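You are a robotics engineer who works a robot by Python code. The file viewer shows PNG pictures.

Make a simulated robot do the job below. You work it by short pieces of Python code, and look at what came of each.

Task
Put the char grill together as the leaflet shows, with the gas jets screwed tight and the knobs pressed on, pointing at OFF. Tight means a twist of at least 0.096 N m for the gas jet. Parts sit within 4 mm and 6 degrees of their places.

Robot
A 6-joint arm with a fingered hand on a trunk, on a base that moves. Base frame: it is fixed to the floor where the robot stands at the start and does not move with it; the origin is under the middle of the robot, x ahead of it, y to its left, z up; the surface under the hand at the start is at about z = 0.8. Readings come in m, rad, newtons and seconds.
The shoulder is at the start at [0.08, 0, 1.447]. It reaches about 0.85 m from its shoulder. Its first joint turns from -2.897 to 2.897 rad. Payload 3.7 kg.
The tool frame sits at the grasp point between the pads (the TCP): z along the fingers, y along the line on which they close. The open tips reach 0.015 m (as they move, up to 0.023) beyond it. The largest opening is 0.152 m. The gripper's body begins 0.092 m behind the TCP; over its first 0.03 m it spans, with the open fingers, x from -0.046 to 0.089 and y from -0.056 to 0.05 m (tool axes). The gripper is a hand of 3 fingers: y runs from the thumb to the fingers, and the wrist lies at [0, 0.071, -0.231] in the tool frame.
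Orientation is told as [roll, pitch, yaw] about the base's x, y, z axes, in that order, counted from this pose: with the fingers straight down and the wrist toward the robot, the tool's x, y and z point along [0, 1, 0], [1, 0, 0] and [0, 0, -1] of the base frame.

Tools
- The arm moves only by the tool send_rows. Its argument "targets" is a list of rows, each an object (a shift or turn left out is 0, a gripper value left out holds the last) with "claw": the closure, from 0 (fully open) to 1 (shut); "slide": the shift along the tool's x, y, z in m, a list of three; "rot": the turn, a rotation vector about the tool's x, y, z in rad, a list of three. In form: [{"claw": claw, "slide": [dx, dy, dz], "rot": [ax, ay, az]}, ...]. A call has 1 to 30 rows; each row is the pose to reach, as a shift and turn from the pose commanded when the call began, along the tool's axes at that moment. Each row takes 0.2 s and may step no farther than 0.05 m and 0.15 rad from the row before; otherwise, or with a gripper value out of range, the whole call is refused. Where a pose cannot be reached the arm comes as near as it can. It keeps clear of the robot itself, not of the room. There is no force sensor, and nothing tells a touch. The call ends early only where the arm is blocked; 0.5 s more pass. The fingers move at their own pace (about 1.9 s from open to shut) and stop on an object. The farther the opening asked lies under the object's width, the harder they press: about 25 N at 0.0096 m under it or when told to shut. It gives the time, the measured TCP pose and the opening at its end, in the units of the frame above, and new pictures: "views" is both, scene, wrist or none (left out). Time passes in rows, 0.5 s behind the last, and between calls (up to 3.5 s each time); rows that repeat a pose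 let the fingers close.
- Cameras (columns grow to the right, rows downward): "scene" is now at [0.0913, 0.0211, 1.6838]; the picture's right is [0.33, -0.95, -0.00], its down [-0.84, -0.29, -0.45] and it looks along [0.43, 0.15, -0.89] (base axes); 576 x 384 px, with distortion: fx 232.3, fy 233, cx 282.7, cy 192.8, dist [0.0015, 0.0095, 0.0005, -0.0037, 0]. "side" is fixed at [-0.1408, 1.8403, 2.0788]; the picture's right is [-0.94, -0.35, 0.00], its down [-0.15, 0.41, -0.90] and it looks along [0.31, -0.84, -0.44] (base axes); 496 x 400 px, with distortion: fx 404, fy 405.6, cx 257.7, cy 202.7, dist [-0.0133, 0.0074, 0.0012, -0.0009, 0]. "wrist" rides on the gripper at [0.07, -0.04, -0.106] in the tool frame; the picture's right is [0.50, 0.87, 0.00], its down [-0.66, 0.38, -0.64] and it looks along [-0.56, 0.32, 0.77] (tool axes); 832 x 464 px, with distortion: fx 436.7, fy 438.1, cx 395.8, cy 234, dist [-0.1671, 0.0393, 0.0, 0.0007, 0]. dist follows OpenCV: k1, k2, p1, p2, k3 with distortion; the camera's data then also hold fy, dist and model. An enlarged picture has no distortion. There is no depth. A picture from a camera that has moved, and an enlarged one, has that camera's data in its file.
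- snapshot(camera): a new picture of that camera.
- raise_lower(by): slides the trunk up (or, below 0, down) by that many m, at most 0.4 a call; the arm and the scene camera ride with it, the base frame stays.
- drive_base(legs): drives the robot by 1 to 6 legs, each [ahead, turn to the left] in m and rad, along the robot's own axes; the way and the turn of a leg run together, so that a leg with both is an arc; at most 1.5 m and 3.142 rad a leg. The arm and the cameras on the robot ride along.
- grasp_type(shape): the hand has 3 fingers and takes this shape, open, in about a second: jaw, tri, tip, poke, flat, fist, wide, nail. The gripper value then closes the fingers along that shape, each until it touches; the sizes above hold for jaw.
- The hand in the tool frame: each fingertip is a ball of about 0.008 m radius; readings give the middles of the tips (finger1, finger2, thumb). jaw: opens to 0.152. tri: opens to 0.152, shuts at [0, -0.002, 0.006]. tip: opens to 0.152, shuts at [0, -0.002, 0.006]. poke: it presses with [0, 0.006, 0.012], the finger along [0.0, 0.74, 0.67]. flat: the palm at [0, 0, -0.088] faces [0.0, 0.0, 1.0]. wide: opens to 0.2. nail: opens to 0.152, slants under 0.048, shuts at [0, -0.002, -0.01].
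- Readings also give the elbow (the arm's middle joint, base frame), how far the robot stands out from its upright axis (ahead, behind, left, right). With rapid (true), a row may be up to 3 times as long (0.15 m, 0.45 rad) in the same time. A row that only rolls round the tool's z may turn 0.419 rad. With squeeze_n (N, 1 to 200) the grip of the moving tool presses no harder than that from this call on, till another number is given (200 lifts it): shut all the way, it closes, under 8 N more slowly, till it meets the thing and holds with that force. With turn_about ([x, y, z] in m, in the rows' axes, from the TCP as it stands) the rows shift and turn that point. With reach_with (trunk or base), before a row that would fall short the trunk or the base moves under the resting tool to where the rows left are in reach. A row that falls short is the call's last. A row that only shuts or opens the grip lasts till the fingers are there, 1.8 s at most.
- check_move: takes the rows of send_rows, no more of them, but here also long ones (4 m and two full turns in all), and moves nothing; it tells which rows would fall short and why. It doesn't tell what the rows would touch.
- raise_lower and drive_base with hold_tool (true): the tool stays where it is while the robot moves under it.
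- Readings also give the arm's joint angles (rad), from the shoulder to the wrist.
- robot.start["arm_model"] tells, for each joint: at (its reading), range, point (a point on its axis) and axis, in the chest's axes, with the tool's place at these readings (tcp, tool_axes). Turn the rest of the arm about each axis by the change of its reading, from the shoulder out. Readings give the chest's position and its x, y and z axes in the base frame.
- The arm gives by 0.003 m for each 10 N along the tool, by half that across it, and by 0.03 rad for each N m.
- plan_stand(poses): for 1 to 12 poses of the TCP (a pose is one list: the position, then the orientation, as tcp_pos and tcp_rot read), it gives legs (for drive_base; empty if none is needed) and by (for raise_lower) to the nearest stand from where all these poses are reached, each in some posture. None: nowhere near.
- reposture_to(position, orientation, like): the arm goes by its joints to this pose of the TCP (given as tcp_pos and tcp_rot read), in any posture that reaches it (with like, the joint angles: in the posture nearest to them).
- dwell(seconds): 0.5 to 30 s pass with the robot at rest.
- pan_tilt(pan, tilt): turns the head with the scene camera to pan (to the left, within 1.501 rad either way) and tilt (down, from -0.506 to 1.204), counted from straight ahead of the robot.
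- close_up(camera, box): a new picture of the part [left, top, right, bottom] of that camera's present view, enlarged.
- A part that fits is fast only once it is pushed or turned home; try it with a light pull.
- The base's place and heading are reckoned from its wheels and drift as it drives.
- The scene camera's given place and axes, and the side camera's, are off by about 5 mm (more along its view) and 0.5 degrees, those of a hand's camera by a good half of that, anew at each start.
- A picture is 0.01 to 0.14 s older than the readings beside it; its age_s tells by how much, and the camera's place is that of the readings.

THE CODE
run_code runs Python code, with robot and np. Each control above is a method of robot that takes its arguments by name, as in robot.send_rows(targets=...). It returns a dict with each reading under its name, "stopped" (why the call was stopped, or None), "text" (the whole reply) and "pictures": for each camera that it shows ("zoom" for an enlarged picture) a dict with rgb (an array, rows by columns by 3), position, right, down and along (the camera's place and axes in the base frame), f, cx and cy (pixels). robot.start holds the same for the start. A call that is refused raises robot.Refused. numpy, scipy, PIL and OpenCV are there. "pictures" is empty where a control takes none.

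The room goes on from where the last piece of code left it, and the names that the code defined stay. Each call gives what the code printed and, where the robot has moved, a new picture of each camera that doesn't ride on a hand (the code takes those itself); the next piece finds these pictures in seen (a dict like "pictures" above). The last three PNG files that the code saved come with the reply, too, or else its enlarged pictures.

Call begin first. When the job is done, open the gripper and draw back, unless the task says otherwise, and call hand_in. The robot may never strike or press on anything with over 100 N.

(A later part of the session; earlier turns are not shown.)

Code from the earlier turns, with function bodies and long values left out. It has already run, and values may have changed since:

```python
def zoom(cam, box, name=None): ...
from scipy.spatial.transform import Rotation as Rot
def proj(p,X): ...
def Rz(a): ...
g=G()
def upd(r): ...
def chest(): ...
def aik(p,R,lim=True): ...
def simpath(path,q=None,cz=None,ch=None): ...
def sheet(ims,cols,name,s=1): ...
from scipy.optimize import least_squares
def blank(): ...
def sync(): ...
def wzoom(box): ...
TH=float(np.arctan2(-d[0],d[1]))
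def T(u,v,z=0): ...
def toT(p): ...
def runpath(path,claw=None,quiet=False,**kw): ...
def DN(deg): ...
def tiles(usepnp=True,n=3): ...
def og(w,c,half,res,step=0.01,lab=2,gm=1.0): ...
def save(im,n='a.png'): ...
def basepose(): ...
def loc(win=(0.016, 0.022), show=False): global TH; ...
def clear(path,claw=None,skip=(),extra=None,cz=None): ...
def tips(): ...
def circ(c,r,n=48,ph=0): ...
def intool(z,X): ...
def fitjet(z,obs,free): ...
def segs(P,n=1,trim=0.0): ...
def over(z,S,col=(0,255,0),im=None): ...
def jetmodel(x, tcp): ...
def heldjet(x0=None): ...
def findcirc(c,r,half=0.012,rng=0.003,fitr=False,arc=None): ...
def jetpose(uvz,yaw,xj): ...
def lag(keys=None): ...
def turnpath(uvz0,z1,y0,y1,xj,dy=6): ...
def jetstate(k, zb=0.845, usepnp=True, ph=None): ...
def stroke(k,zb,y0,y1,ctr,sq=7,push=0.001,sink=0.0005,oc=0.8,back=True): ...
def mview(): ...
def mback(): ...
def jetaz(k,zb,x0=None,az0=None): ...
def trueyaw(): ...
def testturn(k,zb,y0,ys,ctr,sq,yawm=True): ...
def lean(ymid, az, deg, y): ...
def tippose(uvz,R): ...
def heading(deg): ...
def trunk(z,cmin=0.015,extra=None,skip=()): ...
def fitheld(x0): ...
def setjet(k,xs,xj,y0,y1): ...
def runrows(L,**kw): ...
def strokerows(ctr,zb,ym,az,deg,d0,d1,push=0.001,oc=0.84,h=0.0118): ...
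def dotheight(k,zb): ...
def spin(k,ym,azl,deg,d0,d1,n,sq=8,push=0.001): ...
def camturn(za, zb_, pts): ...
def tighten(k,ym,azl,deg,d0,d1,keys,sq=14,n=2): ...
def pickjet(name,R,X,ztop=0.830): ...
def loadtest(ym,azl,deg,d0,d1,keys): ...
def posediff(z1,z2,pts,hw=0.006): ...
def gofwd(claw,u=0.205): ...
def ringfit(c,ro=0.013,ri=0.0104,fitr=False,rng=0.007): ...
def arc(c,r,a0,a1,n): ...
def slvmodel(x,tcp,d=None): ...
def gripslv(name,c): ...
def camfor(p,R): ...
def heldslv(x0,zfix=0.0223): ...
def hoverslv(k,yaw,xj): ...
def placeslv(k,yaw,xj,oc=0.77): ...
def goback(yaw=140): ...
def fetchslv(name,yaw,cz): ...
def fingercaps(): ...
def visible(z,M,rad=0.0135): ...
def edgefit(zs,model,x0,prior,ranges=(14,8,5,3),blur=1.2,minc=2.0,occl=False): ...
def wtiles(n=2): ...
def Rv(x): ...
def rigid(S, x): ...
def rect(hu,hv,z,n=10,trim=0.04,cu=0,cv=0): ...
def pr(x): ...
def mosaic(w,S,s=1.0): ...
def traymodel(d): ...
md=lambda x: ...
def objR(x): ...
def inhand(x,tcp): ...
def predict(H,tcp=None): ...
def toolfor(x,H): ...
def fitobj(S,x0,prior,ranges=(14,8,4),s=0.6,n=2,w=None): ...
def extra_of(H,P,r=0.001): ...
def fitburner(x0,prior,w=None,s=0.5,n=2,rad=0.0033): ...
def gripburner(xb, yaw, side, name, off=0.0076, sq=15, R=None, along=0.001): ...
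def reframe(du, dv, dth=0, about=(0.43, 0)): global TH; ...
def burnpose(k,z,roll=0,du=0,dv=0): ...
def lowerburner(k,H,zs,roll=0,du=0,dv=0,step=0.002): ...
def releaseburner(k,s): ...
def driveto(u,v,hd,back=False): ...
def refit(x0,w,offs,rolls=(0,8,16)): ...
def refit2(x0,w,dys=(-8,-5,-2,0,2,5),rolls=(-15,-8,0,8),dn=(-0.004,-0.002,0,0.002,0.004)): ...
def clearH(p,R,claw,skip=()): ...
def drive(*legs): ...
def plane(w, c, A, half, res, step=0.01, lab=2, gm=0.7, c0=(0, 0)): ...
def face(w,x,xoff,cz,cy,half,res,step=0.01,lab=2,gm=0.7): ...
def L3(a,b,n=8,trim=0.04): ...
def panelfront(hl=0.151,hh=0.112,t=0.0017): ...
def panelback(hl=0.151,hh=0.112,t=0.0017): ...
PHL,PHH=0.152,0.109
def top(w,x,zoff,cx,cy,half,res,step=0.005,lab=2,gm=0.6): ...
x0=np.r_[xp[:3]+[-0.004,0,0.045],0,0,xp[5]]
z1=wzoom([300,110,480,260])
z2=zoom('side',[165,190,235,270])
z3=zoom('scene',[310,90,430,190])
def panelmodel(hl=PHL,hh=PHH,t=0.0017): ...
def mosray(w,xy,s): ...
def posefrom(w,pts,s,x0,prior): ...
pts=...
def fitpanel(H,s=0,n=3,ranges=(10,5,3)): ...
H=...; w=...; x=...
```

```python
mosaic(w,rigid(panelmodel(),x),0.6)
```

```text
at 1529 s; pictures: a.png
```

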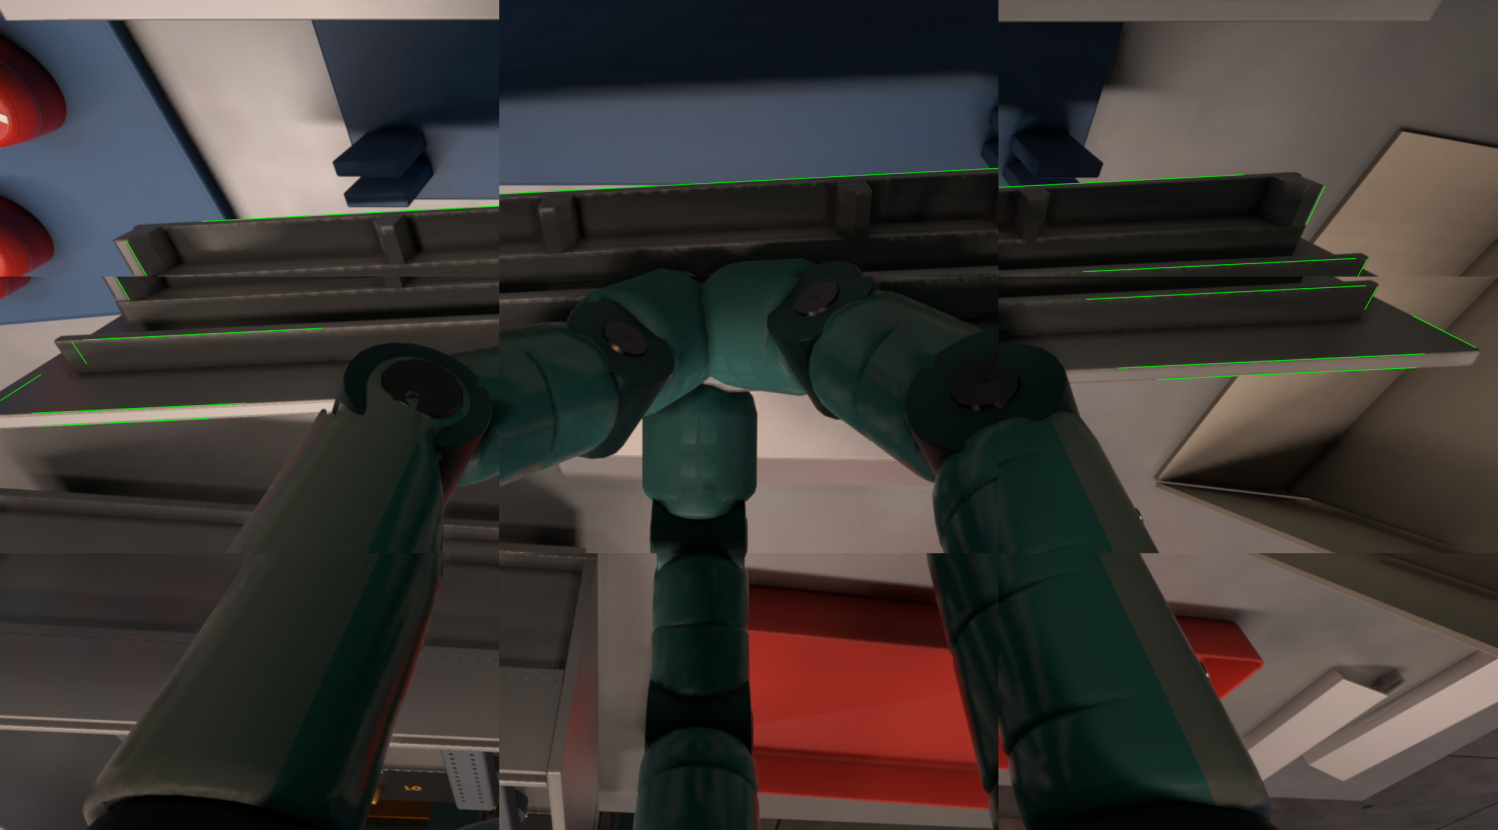

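```python
def fitpanel(H,s=0,n=3,w=None):
    w=wtiles(n) if w is None else w; x0=predict(H,w['tcp']); best=None; S=panelmodel()
    for ro in (0,-1,1):
        x=x0.copy(); x[3]+=np.radians(ro)
        x,q=edgefit(w['tiles'],lambda x:rigid(S,x),x,[0.002,0.002,0.001,0.03,0.04,0.02],ranges=(18,10,5,3),occl=True)
        sc=q[1]-30*q[0]
        if best is None or sc>best[0]: best=(sc,x,q)
    _,x,q=best; H2=inhand(x,w['tcp'])
    print('panel',pr(x),q,'in hand',(H2[0]*1000).round(2),'change',((H2[0]-H[0])*1000).round(2),np.degrees(Rot.from_matrix(H[1].T@H2[1]).as_rotvec()).round(2))
    if s: mosaic(w,rigid(S,x),s)
    return H2,x,w
H0=inhand(np.r_[0.8482,-0.2058,0.9579,np.radians([0.47,4.76,8.95])],w['tcp'])
H,x,w=fitpanel(H0,w=w,s=0.6)
```

```text
panel [ 848.3 -205.8  957.8] mm, [1.11 5.52 8.48] deg (0.13, 99) in hand [-1.97  3.13  1.32] change [ 0.11 -0.    0.11] [ 0.68  0.75 -0.47]
at 1529 s; pictures: a.png
```

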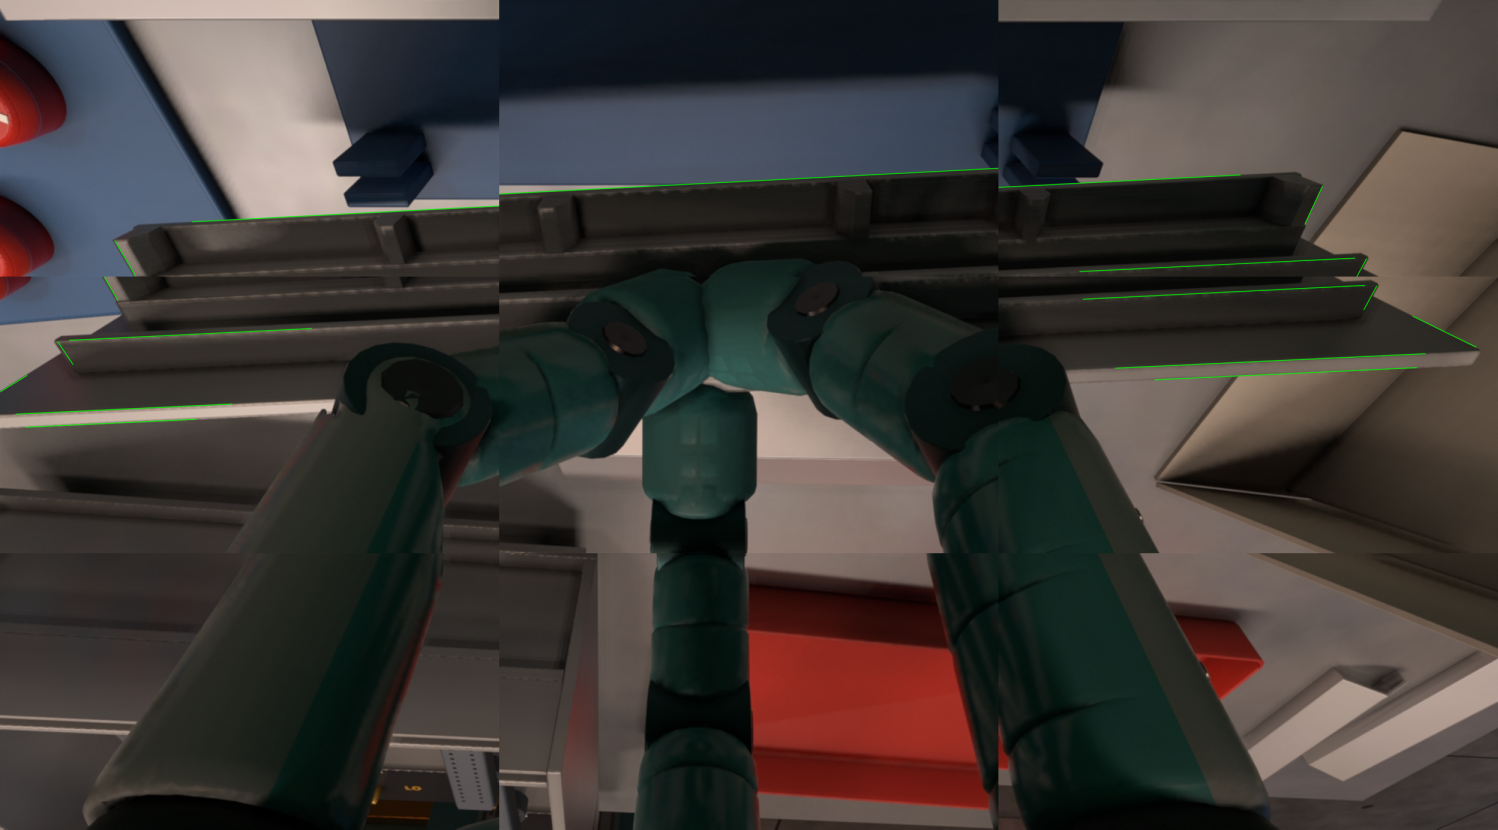

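```python
upd(robot.dwell(seconds=3)); H,x,w=fitpanel(H); print(tips())
if H[0][2]<0.0017:
    upd(robot.dwell(seconds=6)); H,x,w=fitpanel(H); print(tips())
blank()
```

```text
panel [ 848.4 -205.8  957.7] mm, [1.09 5.52 8.54] deg (0.38, 99) in hand [-1.98  3.1   1.35] change [-0.01 -0.02  0.03] [-0.02  0.    0.06]
tips [[6.1, 4.5, 5.4], [-11.4, 6.3, 4.4], [0.1, -4.4, 6.6]] circle c [-2.8  4. ] r 8.9 w 0.3
panel [ 848.4 -205.7  957.7] mm, [1.1  5.53 8.55] deg (0.4, 99) in hand [-1.98  3.1   1.32] change [ 0.   -0.01 -0.03] [0.01 0.01 0.01]
tips [[6.1, 4.5, 5.4], [-11.4, 6.3, 4.4], [0.1, -4.4, 6.6]] circle c [-2.8  4. ] r 8.9 w 0.3
at 1538 s; pictures: scene, side, a.png
```

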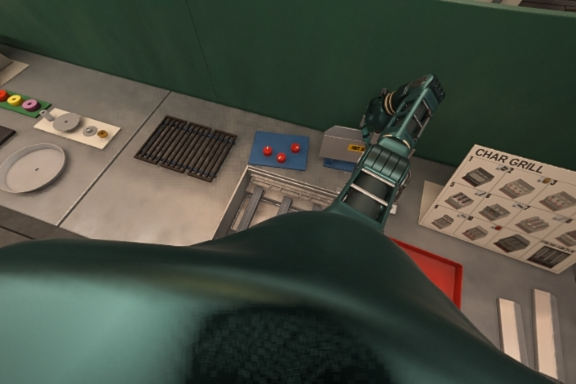

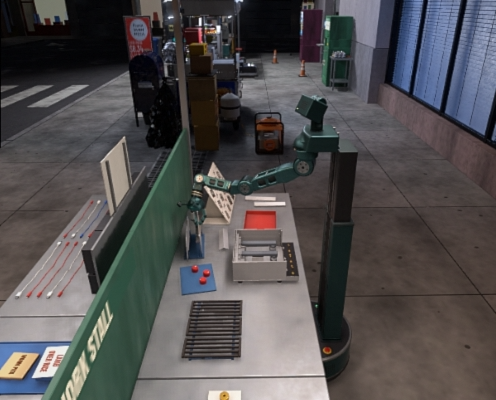

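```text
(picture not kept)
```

```python
print(chest()[0], toT(chest()[0]), basepose())
def chestat(u,v,hd,cz):
    c,C=chest(); b,h=basepose(); rel=Rz(np.radians(h)).T@(toT(c)-np.r_[b,0]); rel[2]=cz
    return T(*(np.array([u,v,0])+Rz(np.radians(hd))@rel)), Rz(np.radians(hd-h))@C
def margin(poses,u,v,hd,cz):
    c,C=chestat(u,v,hd,cz); m=9; qq=None
    for p,R in poses:
        so=[(min(s[1],s[0][3]-0.3),s[0]) for s in aik(C.T@(p-c),C.T@R) if s[2]==(1,-1)]
        if not so: return -1,None
        if so[0][0]<m: m,qq=so[0]
    return round(float(m),2),qq.round(2)
P=[toolfor(np.array([0.3855,0,z,0,0,0]),H) for z in (1.07,0.936)]
for u,v in [(-0.02,-0.117),(-0.06,-0.117),(-0.1,-0.117),(-0.14,-0.117),(-0.02,0),(-0.06,0),(-0.1,0)]:
    print(u,v,[margin(P,u,v,0,cz)[0] for cz in (1.3,1.35,1.4,1.45,1.48)],margin(P,u,v,0,1.45)[1])
blank()
```

```text
[ 0.228  -0.0879  1.34  ] [ 0.1924 -0.1145  1.34  ] (array([ 0.1902, -0.1175]), np.float64(0.6174147023329759))
-0.02 -0.117 [-1, -1, -1, 0.19, 0.3] [-0.23  0.14  0.    2.33  0.44 -1.82  2.59]
-0.06 -0.117 [-1, -1, 0.05, 0.22, 0.33] [-0.2   0.23  0.    2.19  0.46 -1.78  2.56]
-0.1 -0.117 [-1, -1, 0.11, 0.27, 0.36] [-0.18  0.33  0.    2.04  0.47 -1.74  2.52]
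-0.14 -0.117 [-1, 0.05, 0.18, 0.32, 0.41] [-0.16  0.42  0.    1.87  0.47 -1.68  2.47]
-0.02 0 [-1, -1, -1, 0.04, 0.14] [ 0.2   0.14  0.    2.33  0.71 -1.97  2.36]
-0.06 0 [-1, -1, -1, 0.09, 0.18] [ 0.18  0.23  0.    2.19  0.68 -1.92  2.34]
-0.1 0 [-1, -1, 0.01, 0.14, 0.23] [ 0.16  0.32  0.    2.04  0.66 -1.87  2.31]
at 1538 s; pictures: a.png
```

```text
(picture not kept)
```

```python
PP=[[0,y,z] for y in np.linspace(-PHL,PHL,9) for z in (-PHH,-0.05,0)]
trunk(1.47); H,x,w=fitpanel(H)
def smooth(p1,R1=None,vmax=0.012,amax=0.003,wmax=0.03):
    # eased straight path from the commanded pose
    R1=g.R if R1 is None else R1; L=np.linalg.norm(p1-g.p); rv=Rot.from_matrix(R1@g.R.T).as_rotvec()
    n=int(np.ceil(max(1.57*L/vmax,np.sqrt(4.93*L/amax),1.57*np.linalg.norm(rv)/wmax,2)))
    return [(g.p+(p1-g.p)*s,Rot.from_rotvec(rv*s).as_matrix()@g.R) for s in (1-np.cos(np.pi*np.arange(1,n+1)/n))/2]
def glide(p1,R1=None,cmin=0.01,extra=None,skip=(),quiet=False,**k):
    path=smooth(p1,R1,**k); cl=clear(path,None,skip,extra); s=simpath(path)
    if cl[0]<cmin or s['bad'] or s['jump']>0.6: raise RuntimeError('glide %s %s'%(cl,s))
    return runpath(path,quiet=quiet)
glide(T(0.64,-0.16,1.085),DN(-123),extra=extra_of(H,PP),vmax=0.014)
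H,x,w=fitpanel(H,s=0.4); print(tips())
```

```text
chest 1.4709 tcp [ 0.8506 -0.2032  1.0875]
panel [ 848.1 -205.1 1086.2] mm, [1.42 6.33 8.65] deg (0.06, 98) in hand [-1.86  2.81  1.04] change [ 0.12 -0.29 -0.28] [0.31 0.79 0.09]
at T [ 0.6393 -0.1588  1.0873] yaw -123.0 d [-0.7  1.2  2.3] da [ 3. -4. -0.] w 0.0003 cz 1.4713
panel [ 636.2 -160.7 1085. ] mm, [1.66 3.85 0.51] deg (0.5, 96) in hand [-2.15  3.14  1.81] change [-0.29  0.34  0.77] [ 0.12 -2.43  0.42]
tips [[6.1, 4.5, 5.4], [-11.4, 6.3, 4.4], [0.1, -4.4, 6.6]] circle c [-2.8  4. ] r 8.9 w 0.3
at 1545 s; pictures: scene, side, a.png
```

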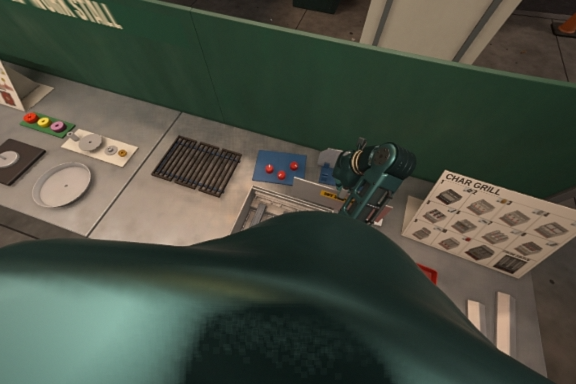

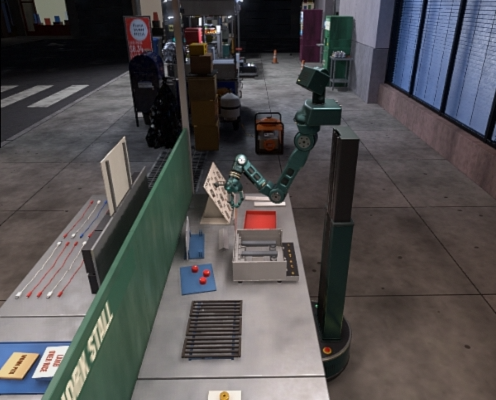

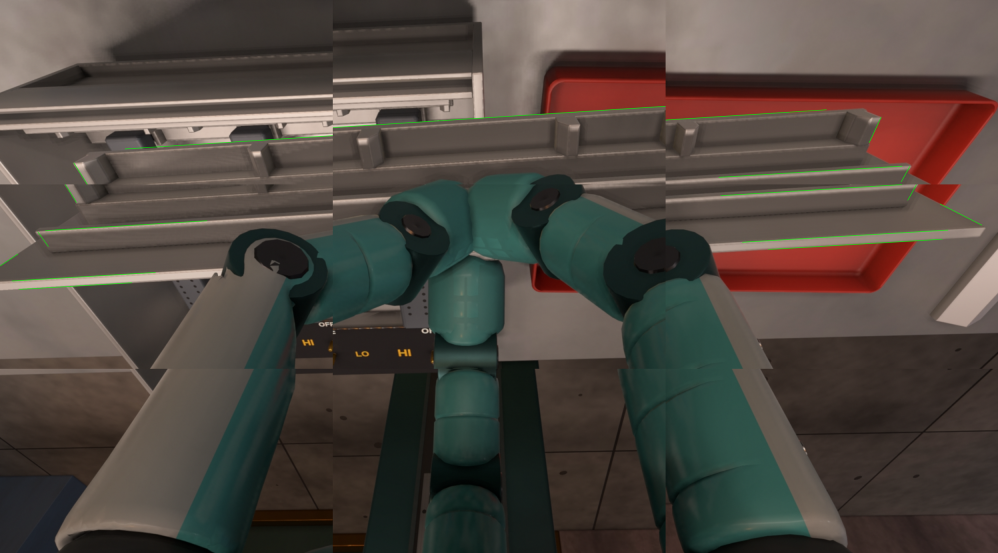

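```python
print(margin([(g.p,g.R)],-0.04,-0.12,0.6,1.47))
r=upd(robot.drive_base(legs=[[-0.23,0.0]],hold_tool=True)); sync(); print(r['stopped'],basepose(),toT(g.p),g.r['joint angles'])
H,x,w=fitpanel(H,s=0.4); print(tips())
```

```text
(0.43, array([ 0.19,  0.99,  0.  ,  0.73,  0.64, -1.44,  1.97]))
None (array([-0.0415, -0.1137]), np.float64(0.15904846622831692)) [ 0.6388 -0.1638  1.0852] [0.19, 0.993, 0.0, 0.724, 0.644, -1.435, 1.967]
panel [ 635.5 -164.3 1084. ] mm, [ 1.71  3.94 -0.13] deg (0.45, 97) in hand [-2.14  3.07  2.01] change [ 0.   -0.08  0.2 ] [ 0.03  0.12 -0.23]
tips [[6.1, 4.5, 5.4], [-11.4, 6.3, 4.4], [0.1, -4.4, 6.6]] circle c [-2.8  4. ] r 8.9 w 0.3
at 1551 s; pictures: scene, side, a.png
```

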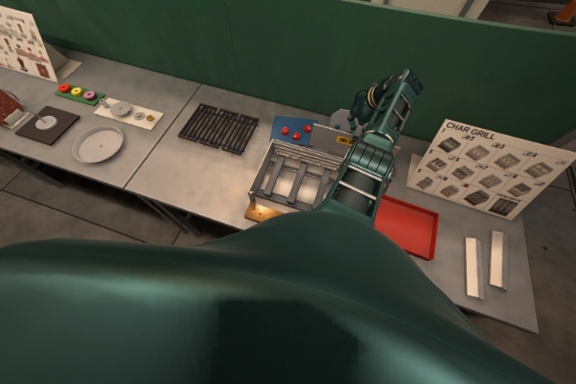

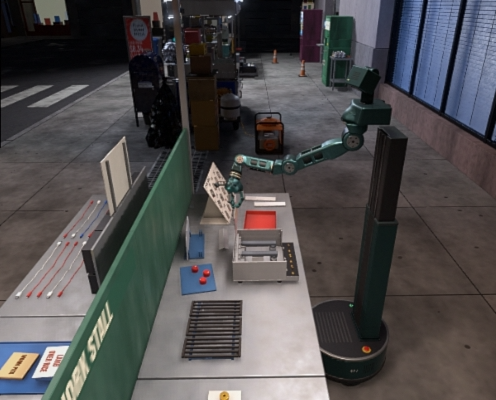

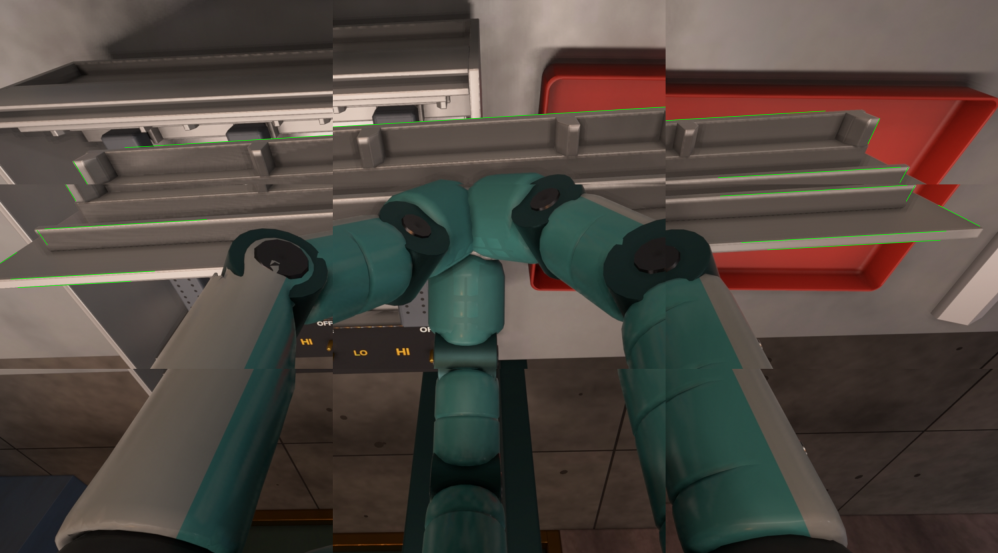

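```python
p,R=toolfor(np.array([0.382,0,1.078,0,np.radians(2),0]),H)
glide(p,R,extra=extra_of(H,PP),vmax=0.012)
H,x,w=fitpanel(H,s=0.6); print(tips())
z=zoom('scene',[230,150,370,243]); save(z['rgb'],'b.png')
```

```text
at T [0.3858 0.0022 1.0799] yaw -123.1 d [ 0.4  0.7 -0.2] da [ 0. -1.  1.] w 0.0002 cz 1.4715
panel [ 383.1    0.1 1078.4] mm, [0.51 5.79 0.17] deg (0.56, 96) in hand [-1.51  2.69  1.61] change [ 0.63 -0.38 -0.4 ] [0.48 3.78 0.13]
tips [[6.1, 4.5, 5.4], [-11.4, 6.3, 4.4], [0.1, -4.4, 6.6]] circle c [-2.8  4. ] r 8.9 w 0.2
at 1560 s; pictures: scene, side, a.png, b.png
```

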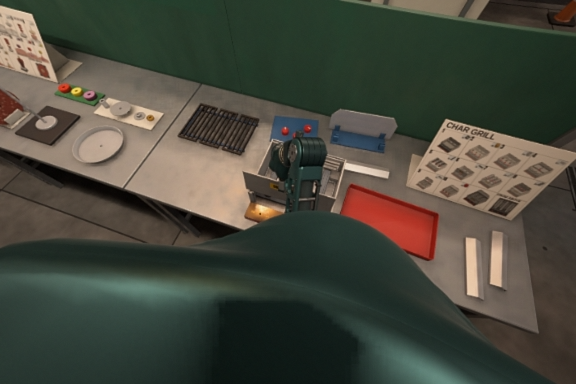

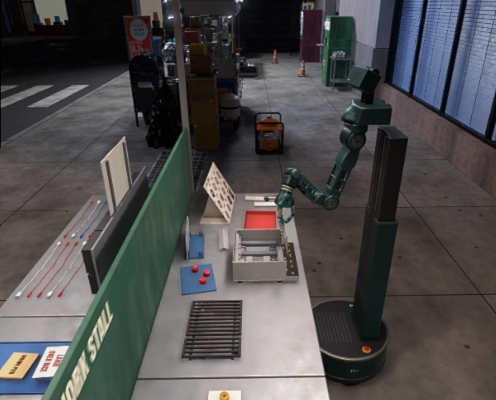

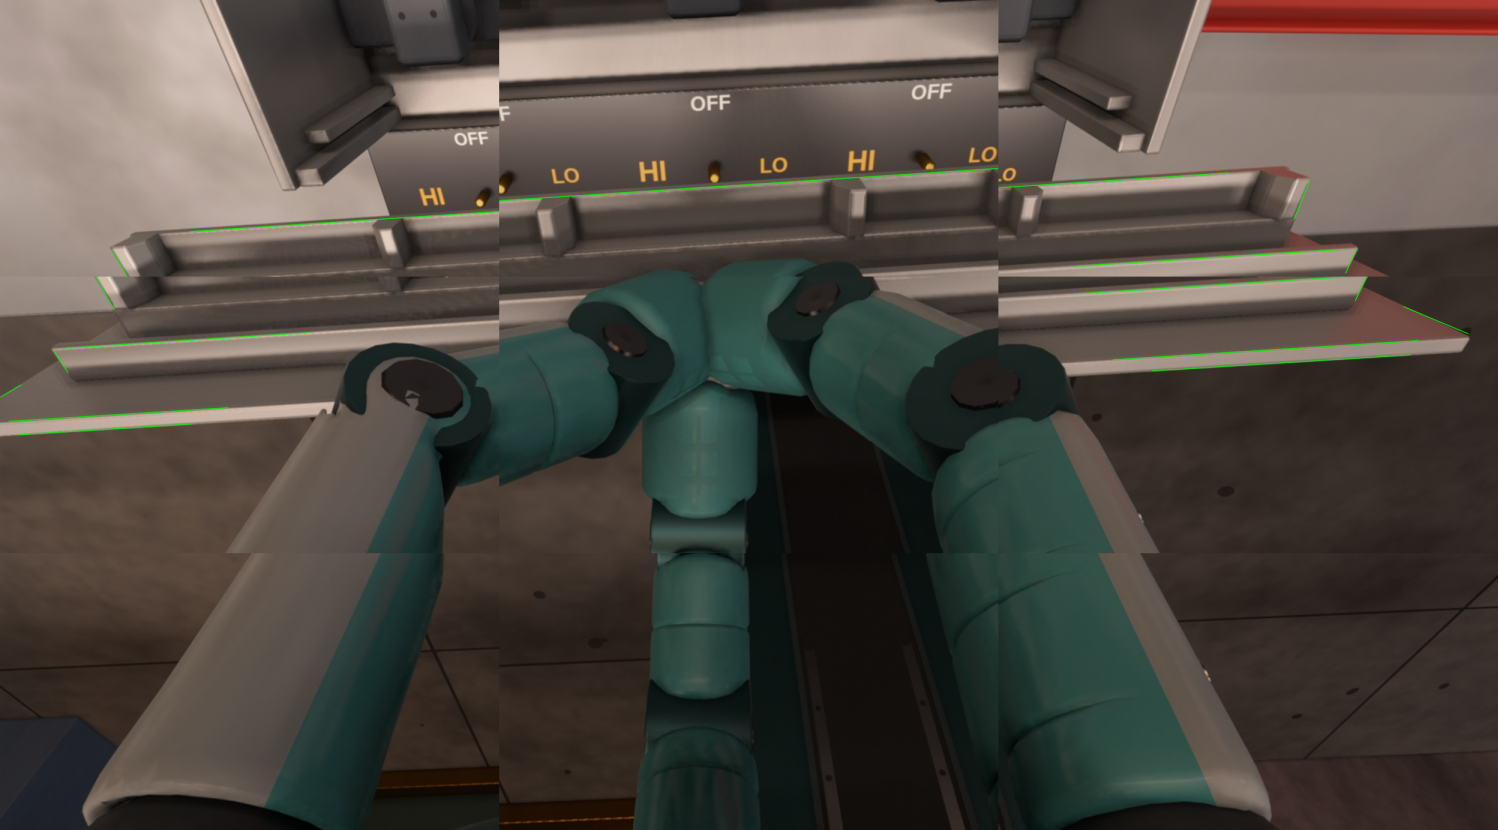

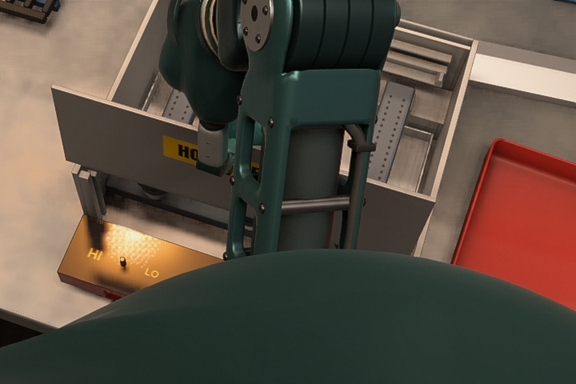

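```python
loc()
V3=tiles(True,4); print(toT(V3['position']))
sheet([og(V3,(0.385,s*0.15,0.9375),(0.02,0.02),0.00005,0.005,1) for s in (1,-1)],2,'a.png')
z=zoom('side',[262,195,312,265]); save(z['rgb'],'b.png')
```

```text
loc n 5 shift mm [ 2.  -3.6] rot deg -0.52 res 0.11 scale 1.0004
loc n 9 shift mm [-0. -0.] rot deg -0.00 res 0.07 scale 1.0003
pnp n 9 rms 0.029 shift [-0.4 -0.2 -0. ] rot [ 0.5 -0.9 -0.2]
[0.4575 0.0023 1.188 ]
at 1560 s; pictures: a.png, b.png
```

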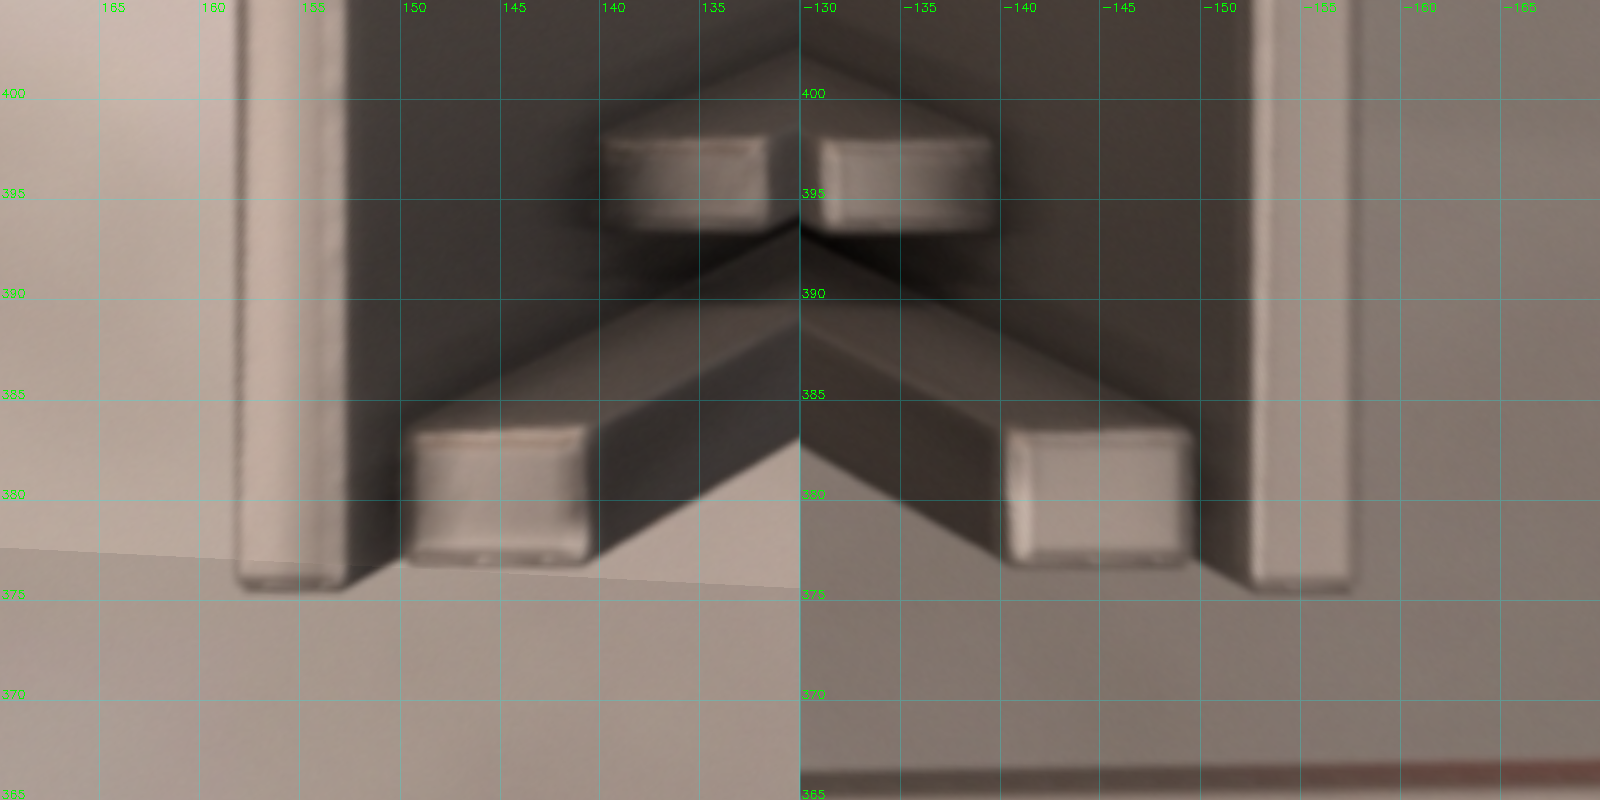

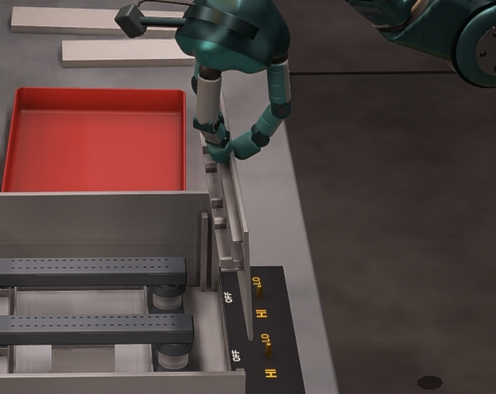

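```python
H,x,w=fitpanel(H)
def bybottom(u,v,z,roll,pitch,yaw):
    x=np.r_[0,0,0,np.radians([roll,pitch,yaw])]; x[:3]=np.array([u,v,z])+Rv(x[3:6])@[0,0,PHH]; return x
def corners(x): 
    return (np.array([x[:3]+Rv(x[3:6])@[0,s*PHL,-PHH] for s in (1,-1)])*1000).round(1).tolist()
print(corners(x))
pit=np.degrees(x[4])
glide(*toolfor(bybottom(0.422,0,0.95,0.5,pit,8),H),vmax=0.006,wmax=0.015,amax=0.0015)
H,x,w=fitpanel(H,s=0.6); print(corners(x),tips())
```

```text
panel [ 381.     4.1 1078.4] mm, [0.48 5.79 0.7 ] deg (0.46, 96) in hand [-1.57  2.6   1.6 ] change [-0.06 -0.09 -0.01] [-0.03 -0.01  0.01]
[[368.3, 156.9, 971.3], [371.7, -147.1, 968.7]]
at T [0.4327 0.001  1.0581] yaw -115.1 d [-2.8 -1.3 -2. ] da [-1.  2.  5.] w 0.0002 cz 1.4715
panel [ 432.2   -0.6 1057.5] mm, [1.4  5.49 8.3 ] deg (0.47, 93) in hand [-1.17  3.32  1.93] change [0.4  0.72 0.34] [ 0.9  -0.32  0.22]
[[399.9, 150.9, 952.8], [443.1, -149.9, 945.4]] tips [[6.1, 4.5, 5.4], [-11.4, 6.3, 4.4], [0.1, -4.4, 6.6]] circle c [-2.8  4. ] r 8.9 w 0.2
at 1564 s; pictures: scene, side, a.png
```

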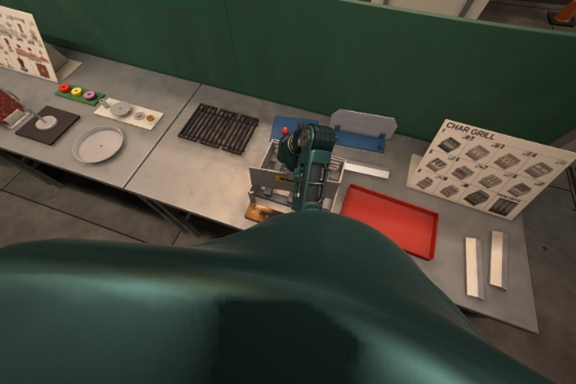

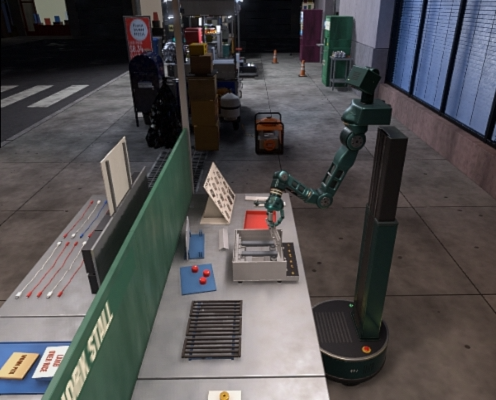

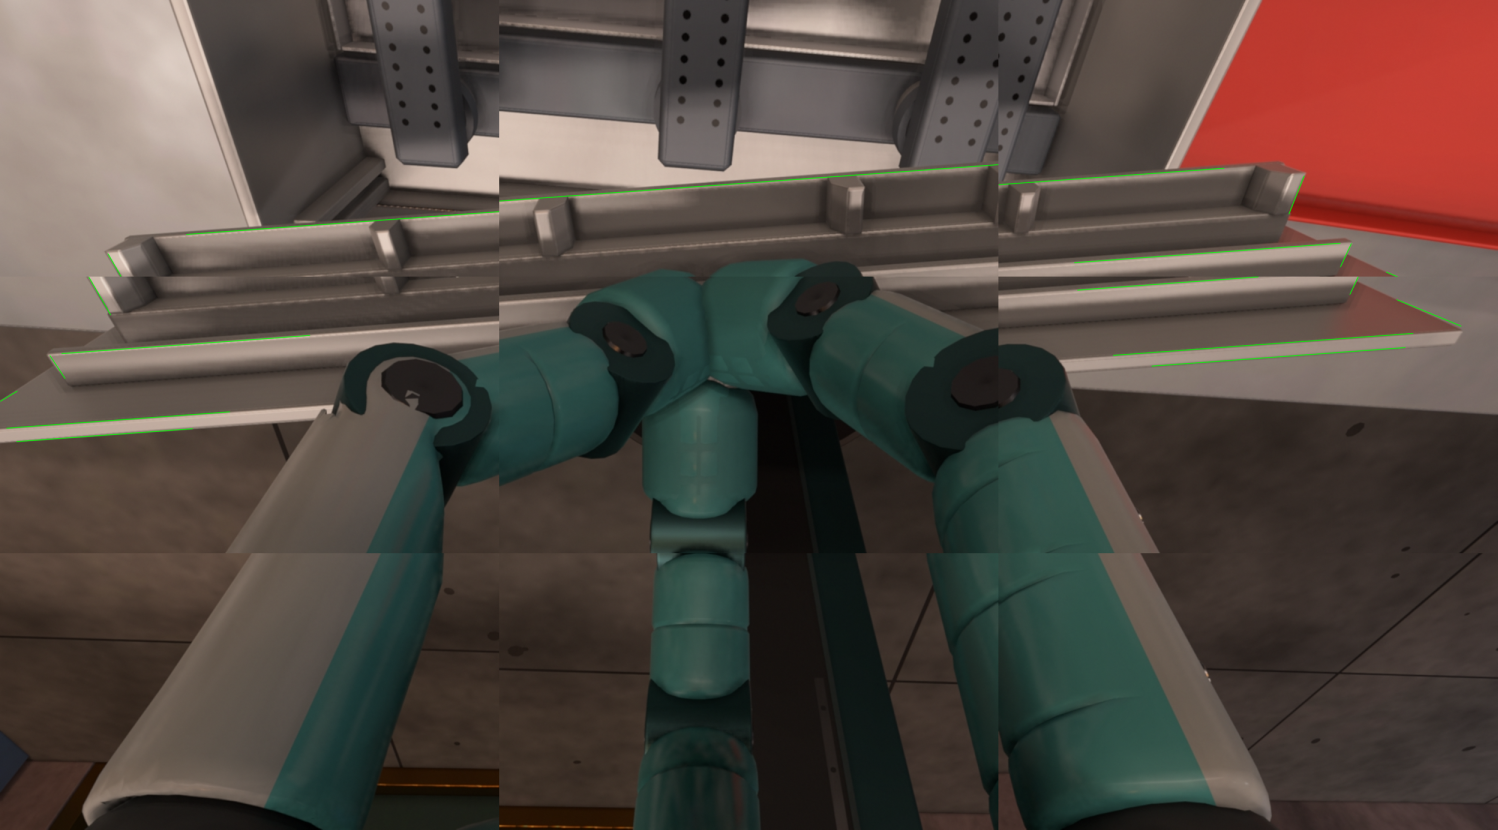

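```python
glide(g.p+Rz(TH)@[0.002,-0.0005,-0.011],vmax=0.003,amax=0.001)
H,x,w=fitpanel(H); print(corners(x))
glide(g.p+Rz(TH)@[0,-np.mean([c[1] for c in corners(x)])/1000,-0.012],vmax=0.002,amax=0.001)
H,x,w=fitpanel(H,s=0.5); print(corners(x),tips())
z=zoom('scene',[235,160,295,200]); z2=zoom('scene',[300,180,360,220]); sheet([z['rgb'],z2['rgb']],2,'b.png')
```

```text
at T [0.4356 0.0016 1.0481] yaw -115.1 d [-1.1  0.1 -0.4] da [-0.  1.  4.] w 0.0002 cz 1.4715
panel [ 434.    -1.3 1046.5] mm, [1.34 5.38 7.86] deg (0.45, 94) in hand [-1.13  3.42  2.  ] change [0.05 0.1  0.07] [-0.01 -0.13 -0.46]
[[403.1, 150.4, 941.6], [444.0, -150.7, 934.5]]
at T [0.4366 0.0008 1.0357] yaw -115.1 d [ 0.2 -0.7 -0.9] da [-0.  1.  3.] w 0.0002 cz 1.4715
panel [ 434.    -1.3 1034.3] mm, [1.7  5.3  7.82] deg (0.46, 94) in hand [-1.06  3.55  2.06] change [0.07 0.14 0.06] [ 0.36 -0.09 -0.05]
[[403.4, 151.1, 930.3], [443.9, -150.1, 921.4]] tips [[6.1, 4.5, 5.4], [-11.4, 6.3, 4.4], [0.1, -4.4, 6.6]] circle c [-2.8  4. ] r 8.9 w 0.2
at 1568 s; pictures: scene, side, a.png, b.png
```

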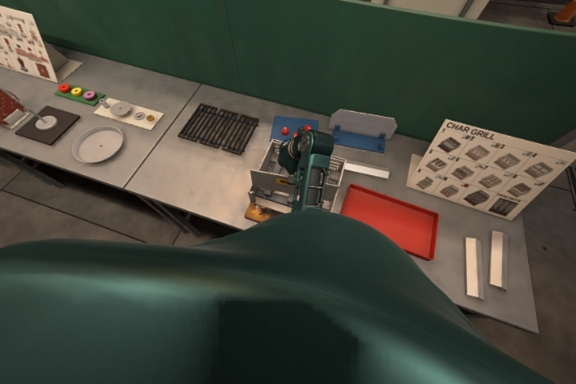

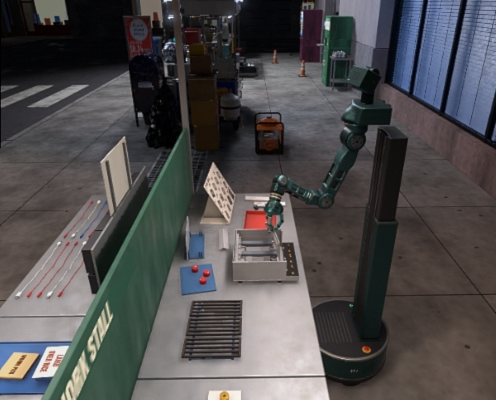

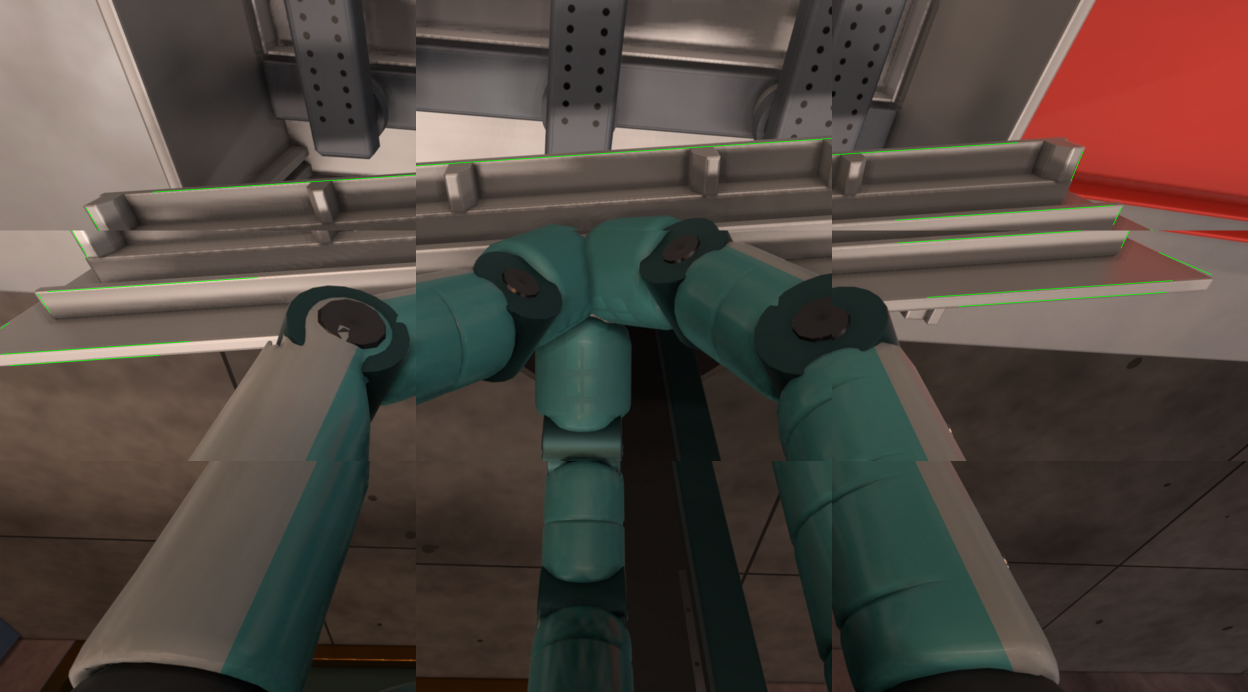

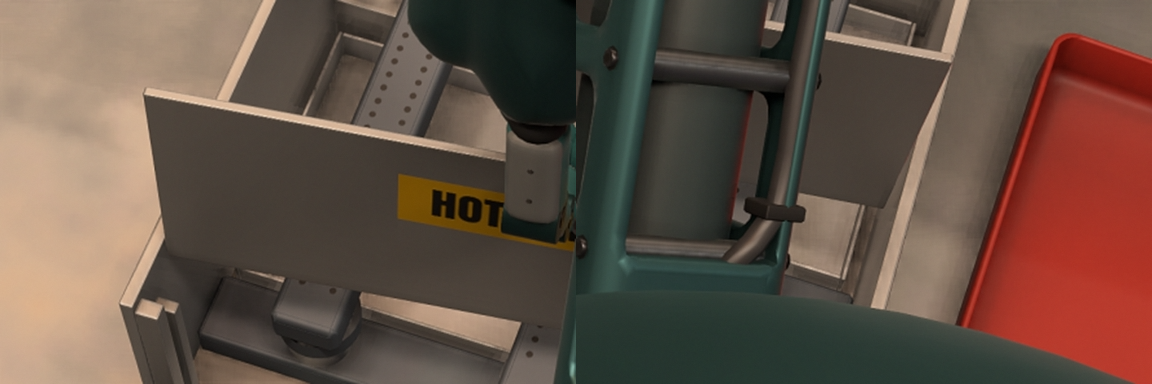

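```python
pit=np.degrees(x[4])
xt=bybottom(0.400,0,0.9245,0.4,pit,0); xt[1]=-0.0002
g.free=False
glide(*toolfor(xt,H),vmax=0.003,wmax=0.012,amax=0.001)
H,x,w=fitpanel(H,s=0.5); print(corners(x),tips())
z=zoom('scene',[235,160,295,200]); z2=zoom('scene',[300,180,360,220]); sheet([z['rgb'],z2['rgb']],2,'b.png')
```

```text
at T [0.4122 0.0025 1.0368] yaw -122.6 d [-0.6  0.2  1.7] da [ 1. -6.  6.] w 0.0002 cz 1.4715
panel [ 408.7    0.8 1034.7] mm, [0.13 5.65 0.13] deg (0.54, 97) in hand [-1.57  2.86  2.04] change [-0.51 -0.69 -0.02] [-0.31  0.7  -0.13]
[[397.7, 153.0, 926.6], [398.3, -151.0, 925.8]] tips [[6.1, 4.5, 5.4], [-11.4, 6.3, 4.4], [0.1, -4.4, 6.6]] circle c [-2.8  4. ] r 8.9 w 0.2
at 1572 s; pictures: scene, side, a.png, b.png
```

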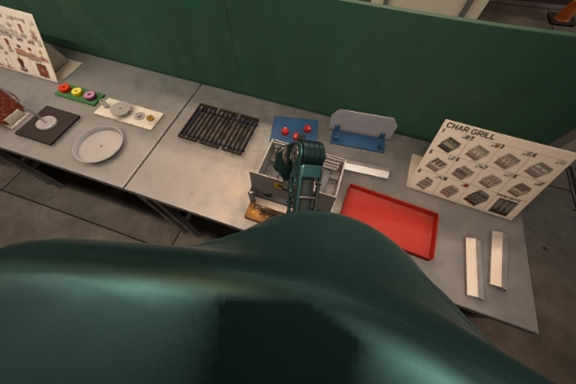

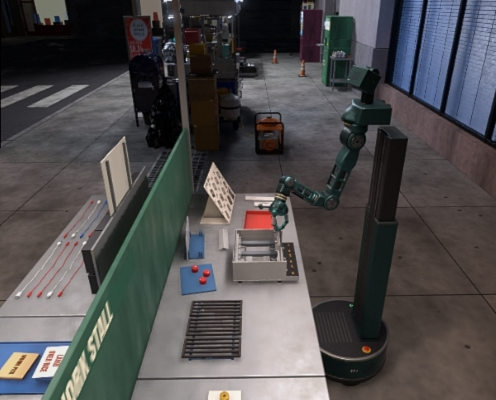

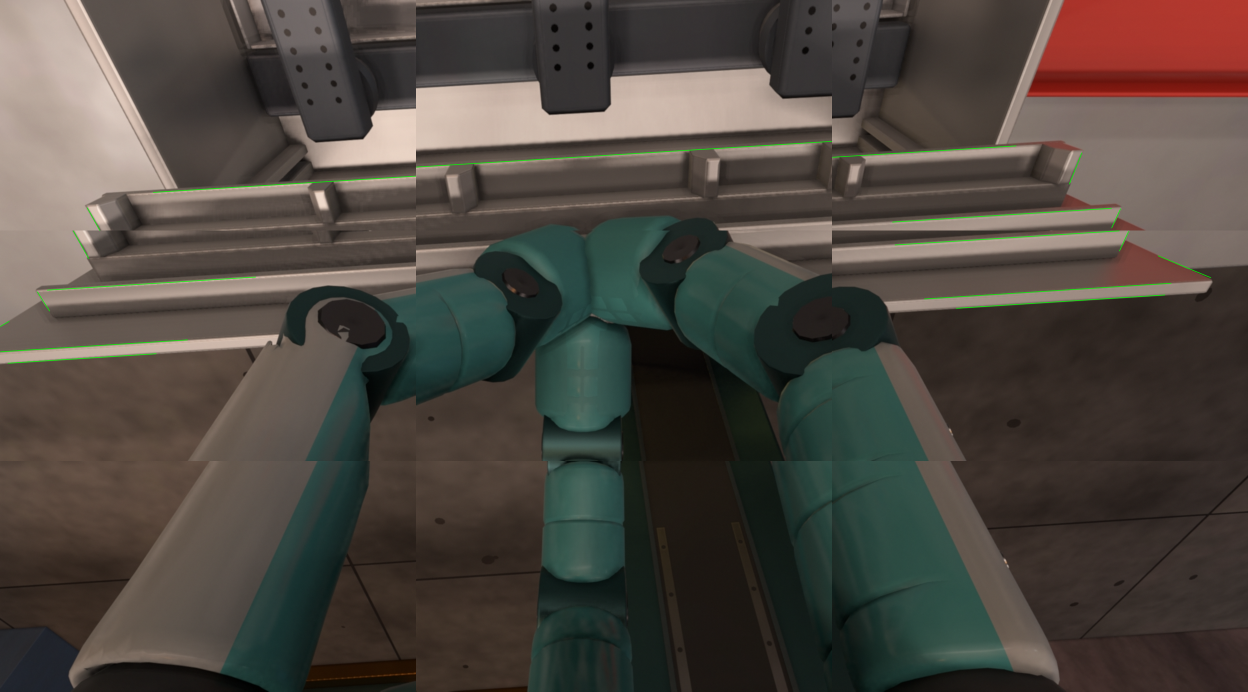

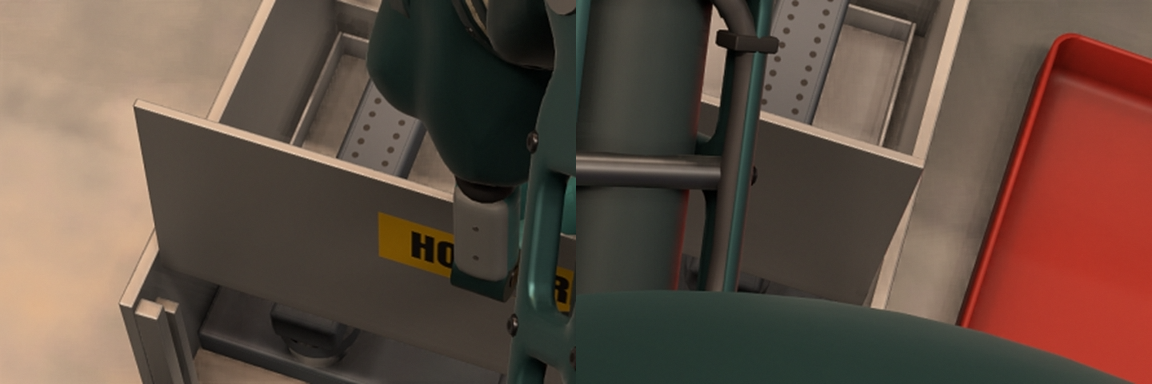

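```python
glide(g.p+Rz(TH)@[-0.012,-0.0003,-0.001],vmax=0.003,amax=0.001)
H,x,w=fitpanel(H); print(corners(x))
glide(g.p+Rz(TH)@[0.3847-x[0],0,0],vmax=0.002,amax=0.001)
H,x,w=fitpanel(H,s=0.6); print(corners(x),tips())
z=zoom('scene',[235,160,295,200]); z2=zoom('side',[262,205,312,265]); sheet([z['rgb'],z2['rgb']],2,'b.png')
```

```text
at T [0.4006 0.0031 1.0335] yaw -122.7 d [-0.2  1.  -0.6] da [-1. -7.  4.] w 0.0002 cz 1.4715
panel [ 397.9    1.  1031.1] mm, [0.09 5.46 0.44] deg (0.48, 93) in hand [-1.66  2.65  2.04] change [-0.09 -0.22  0.01] [-0.   -0.21  0.29]
[[386.4, 153.0, 922.8], [388.6, -150.9, 922.3]]
at T [0.3881 0.0025 1.0337] yaw -122.7 d [ 0.4  0.5 -0.4] da [-0. -8.  4.] w 0.0002 cz 1.4715
panel [ 385.3    0.6 1031.4] mm, [-0.21  2.83 -0.01] deg (0.48, 96) in hand [-1.66  2.6   1.98] change [-0.   -0.04 -0.06] [-0.26 -2.52 -0.43]
[[379.9, 152.2, 922.0], [379.9, -151.7, 923.1]] tips [[6.1, 4.5, 5.4], [-11.4, 6.3, 4.4], [0.1, -4.4, 6.6]] circle c [-2.8  4. ] r 8.9 w 0.2
at 1576 s; pictures: scene, side, a.png, b.png
```

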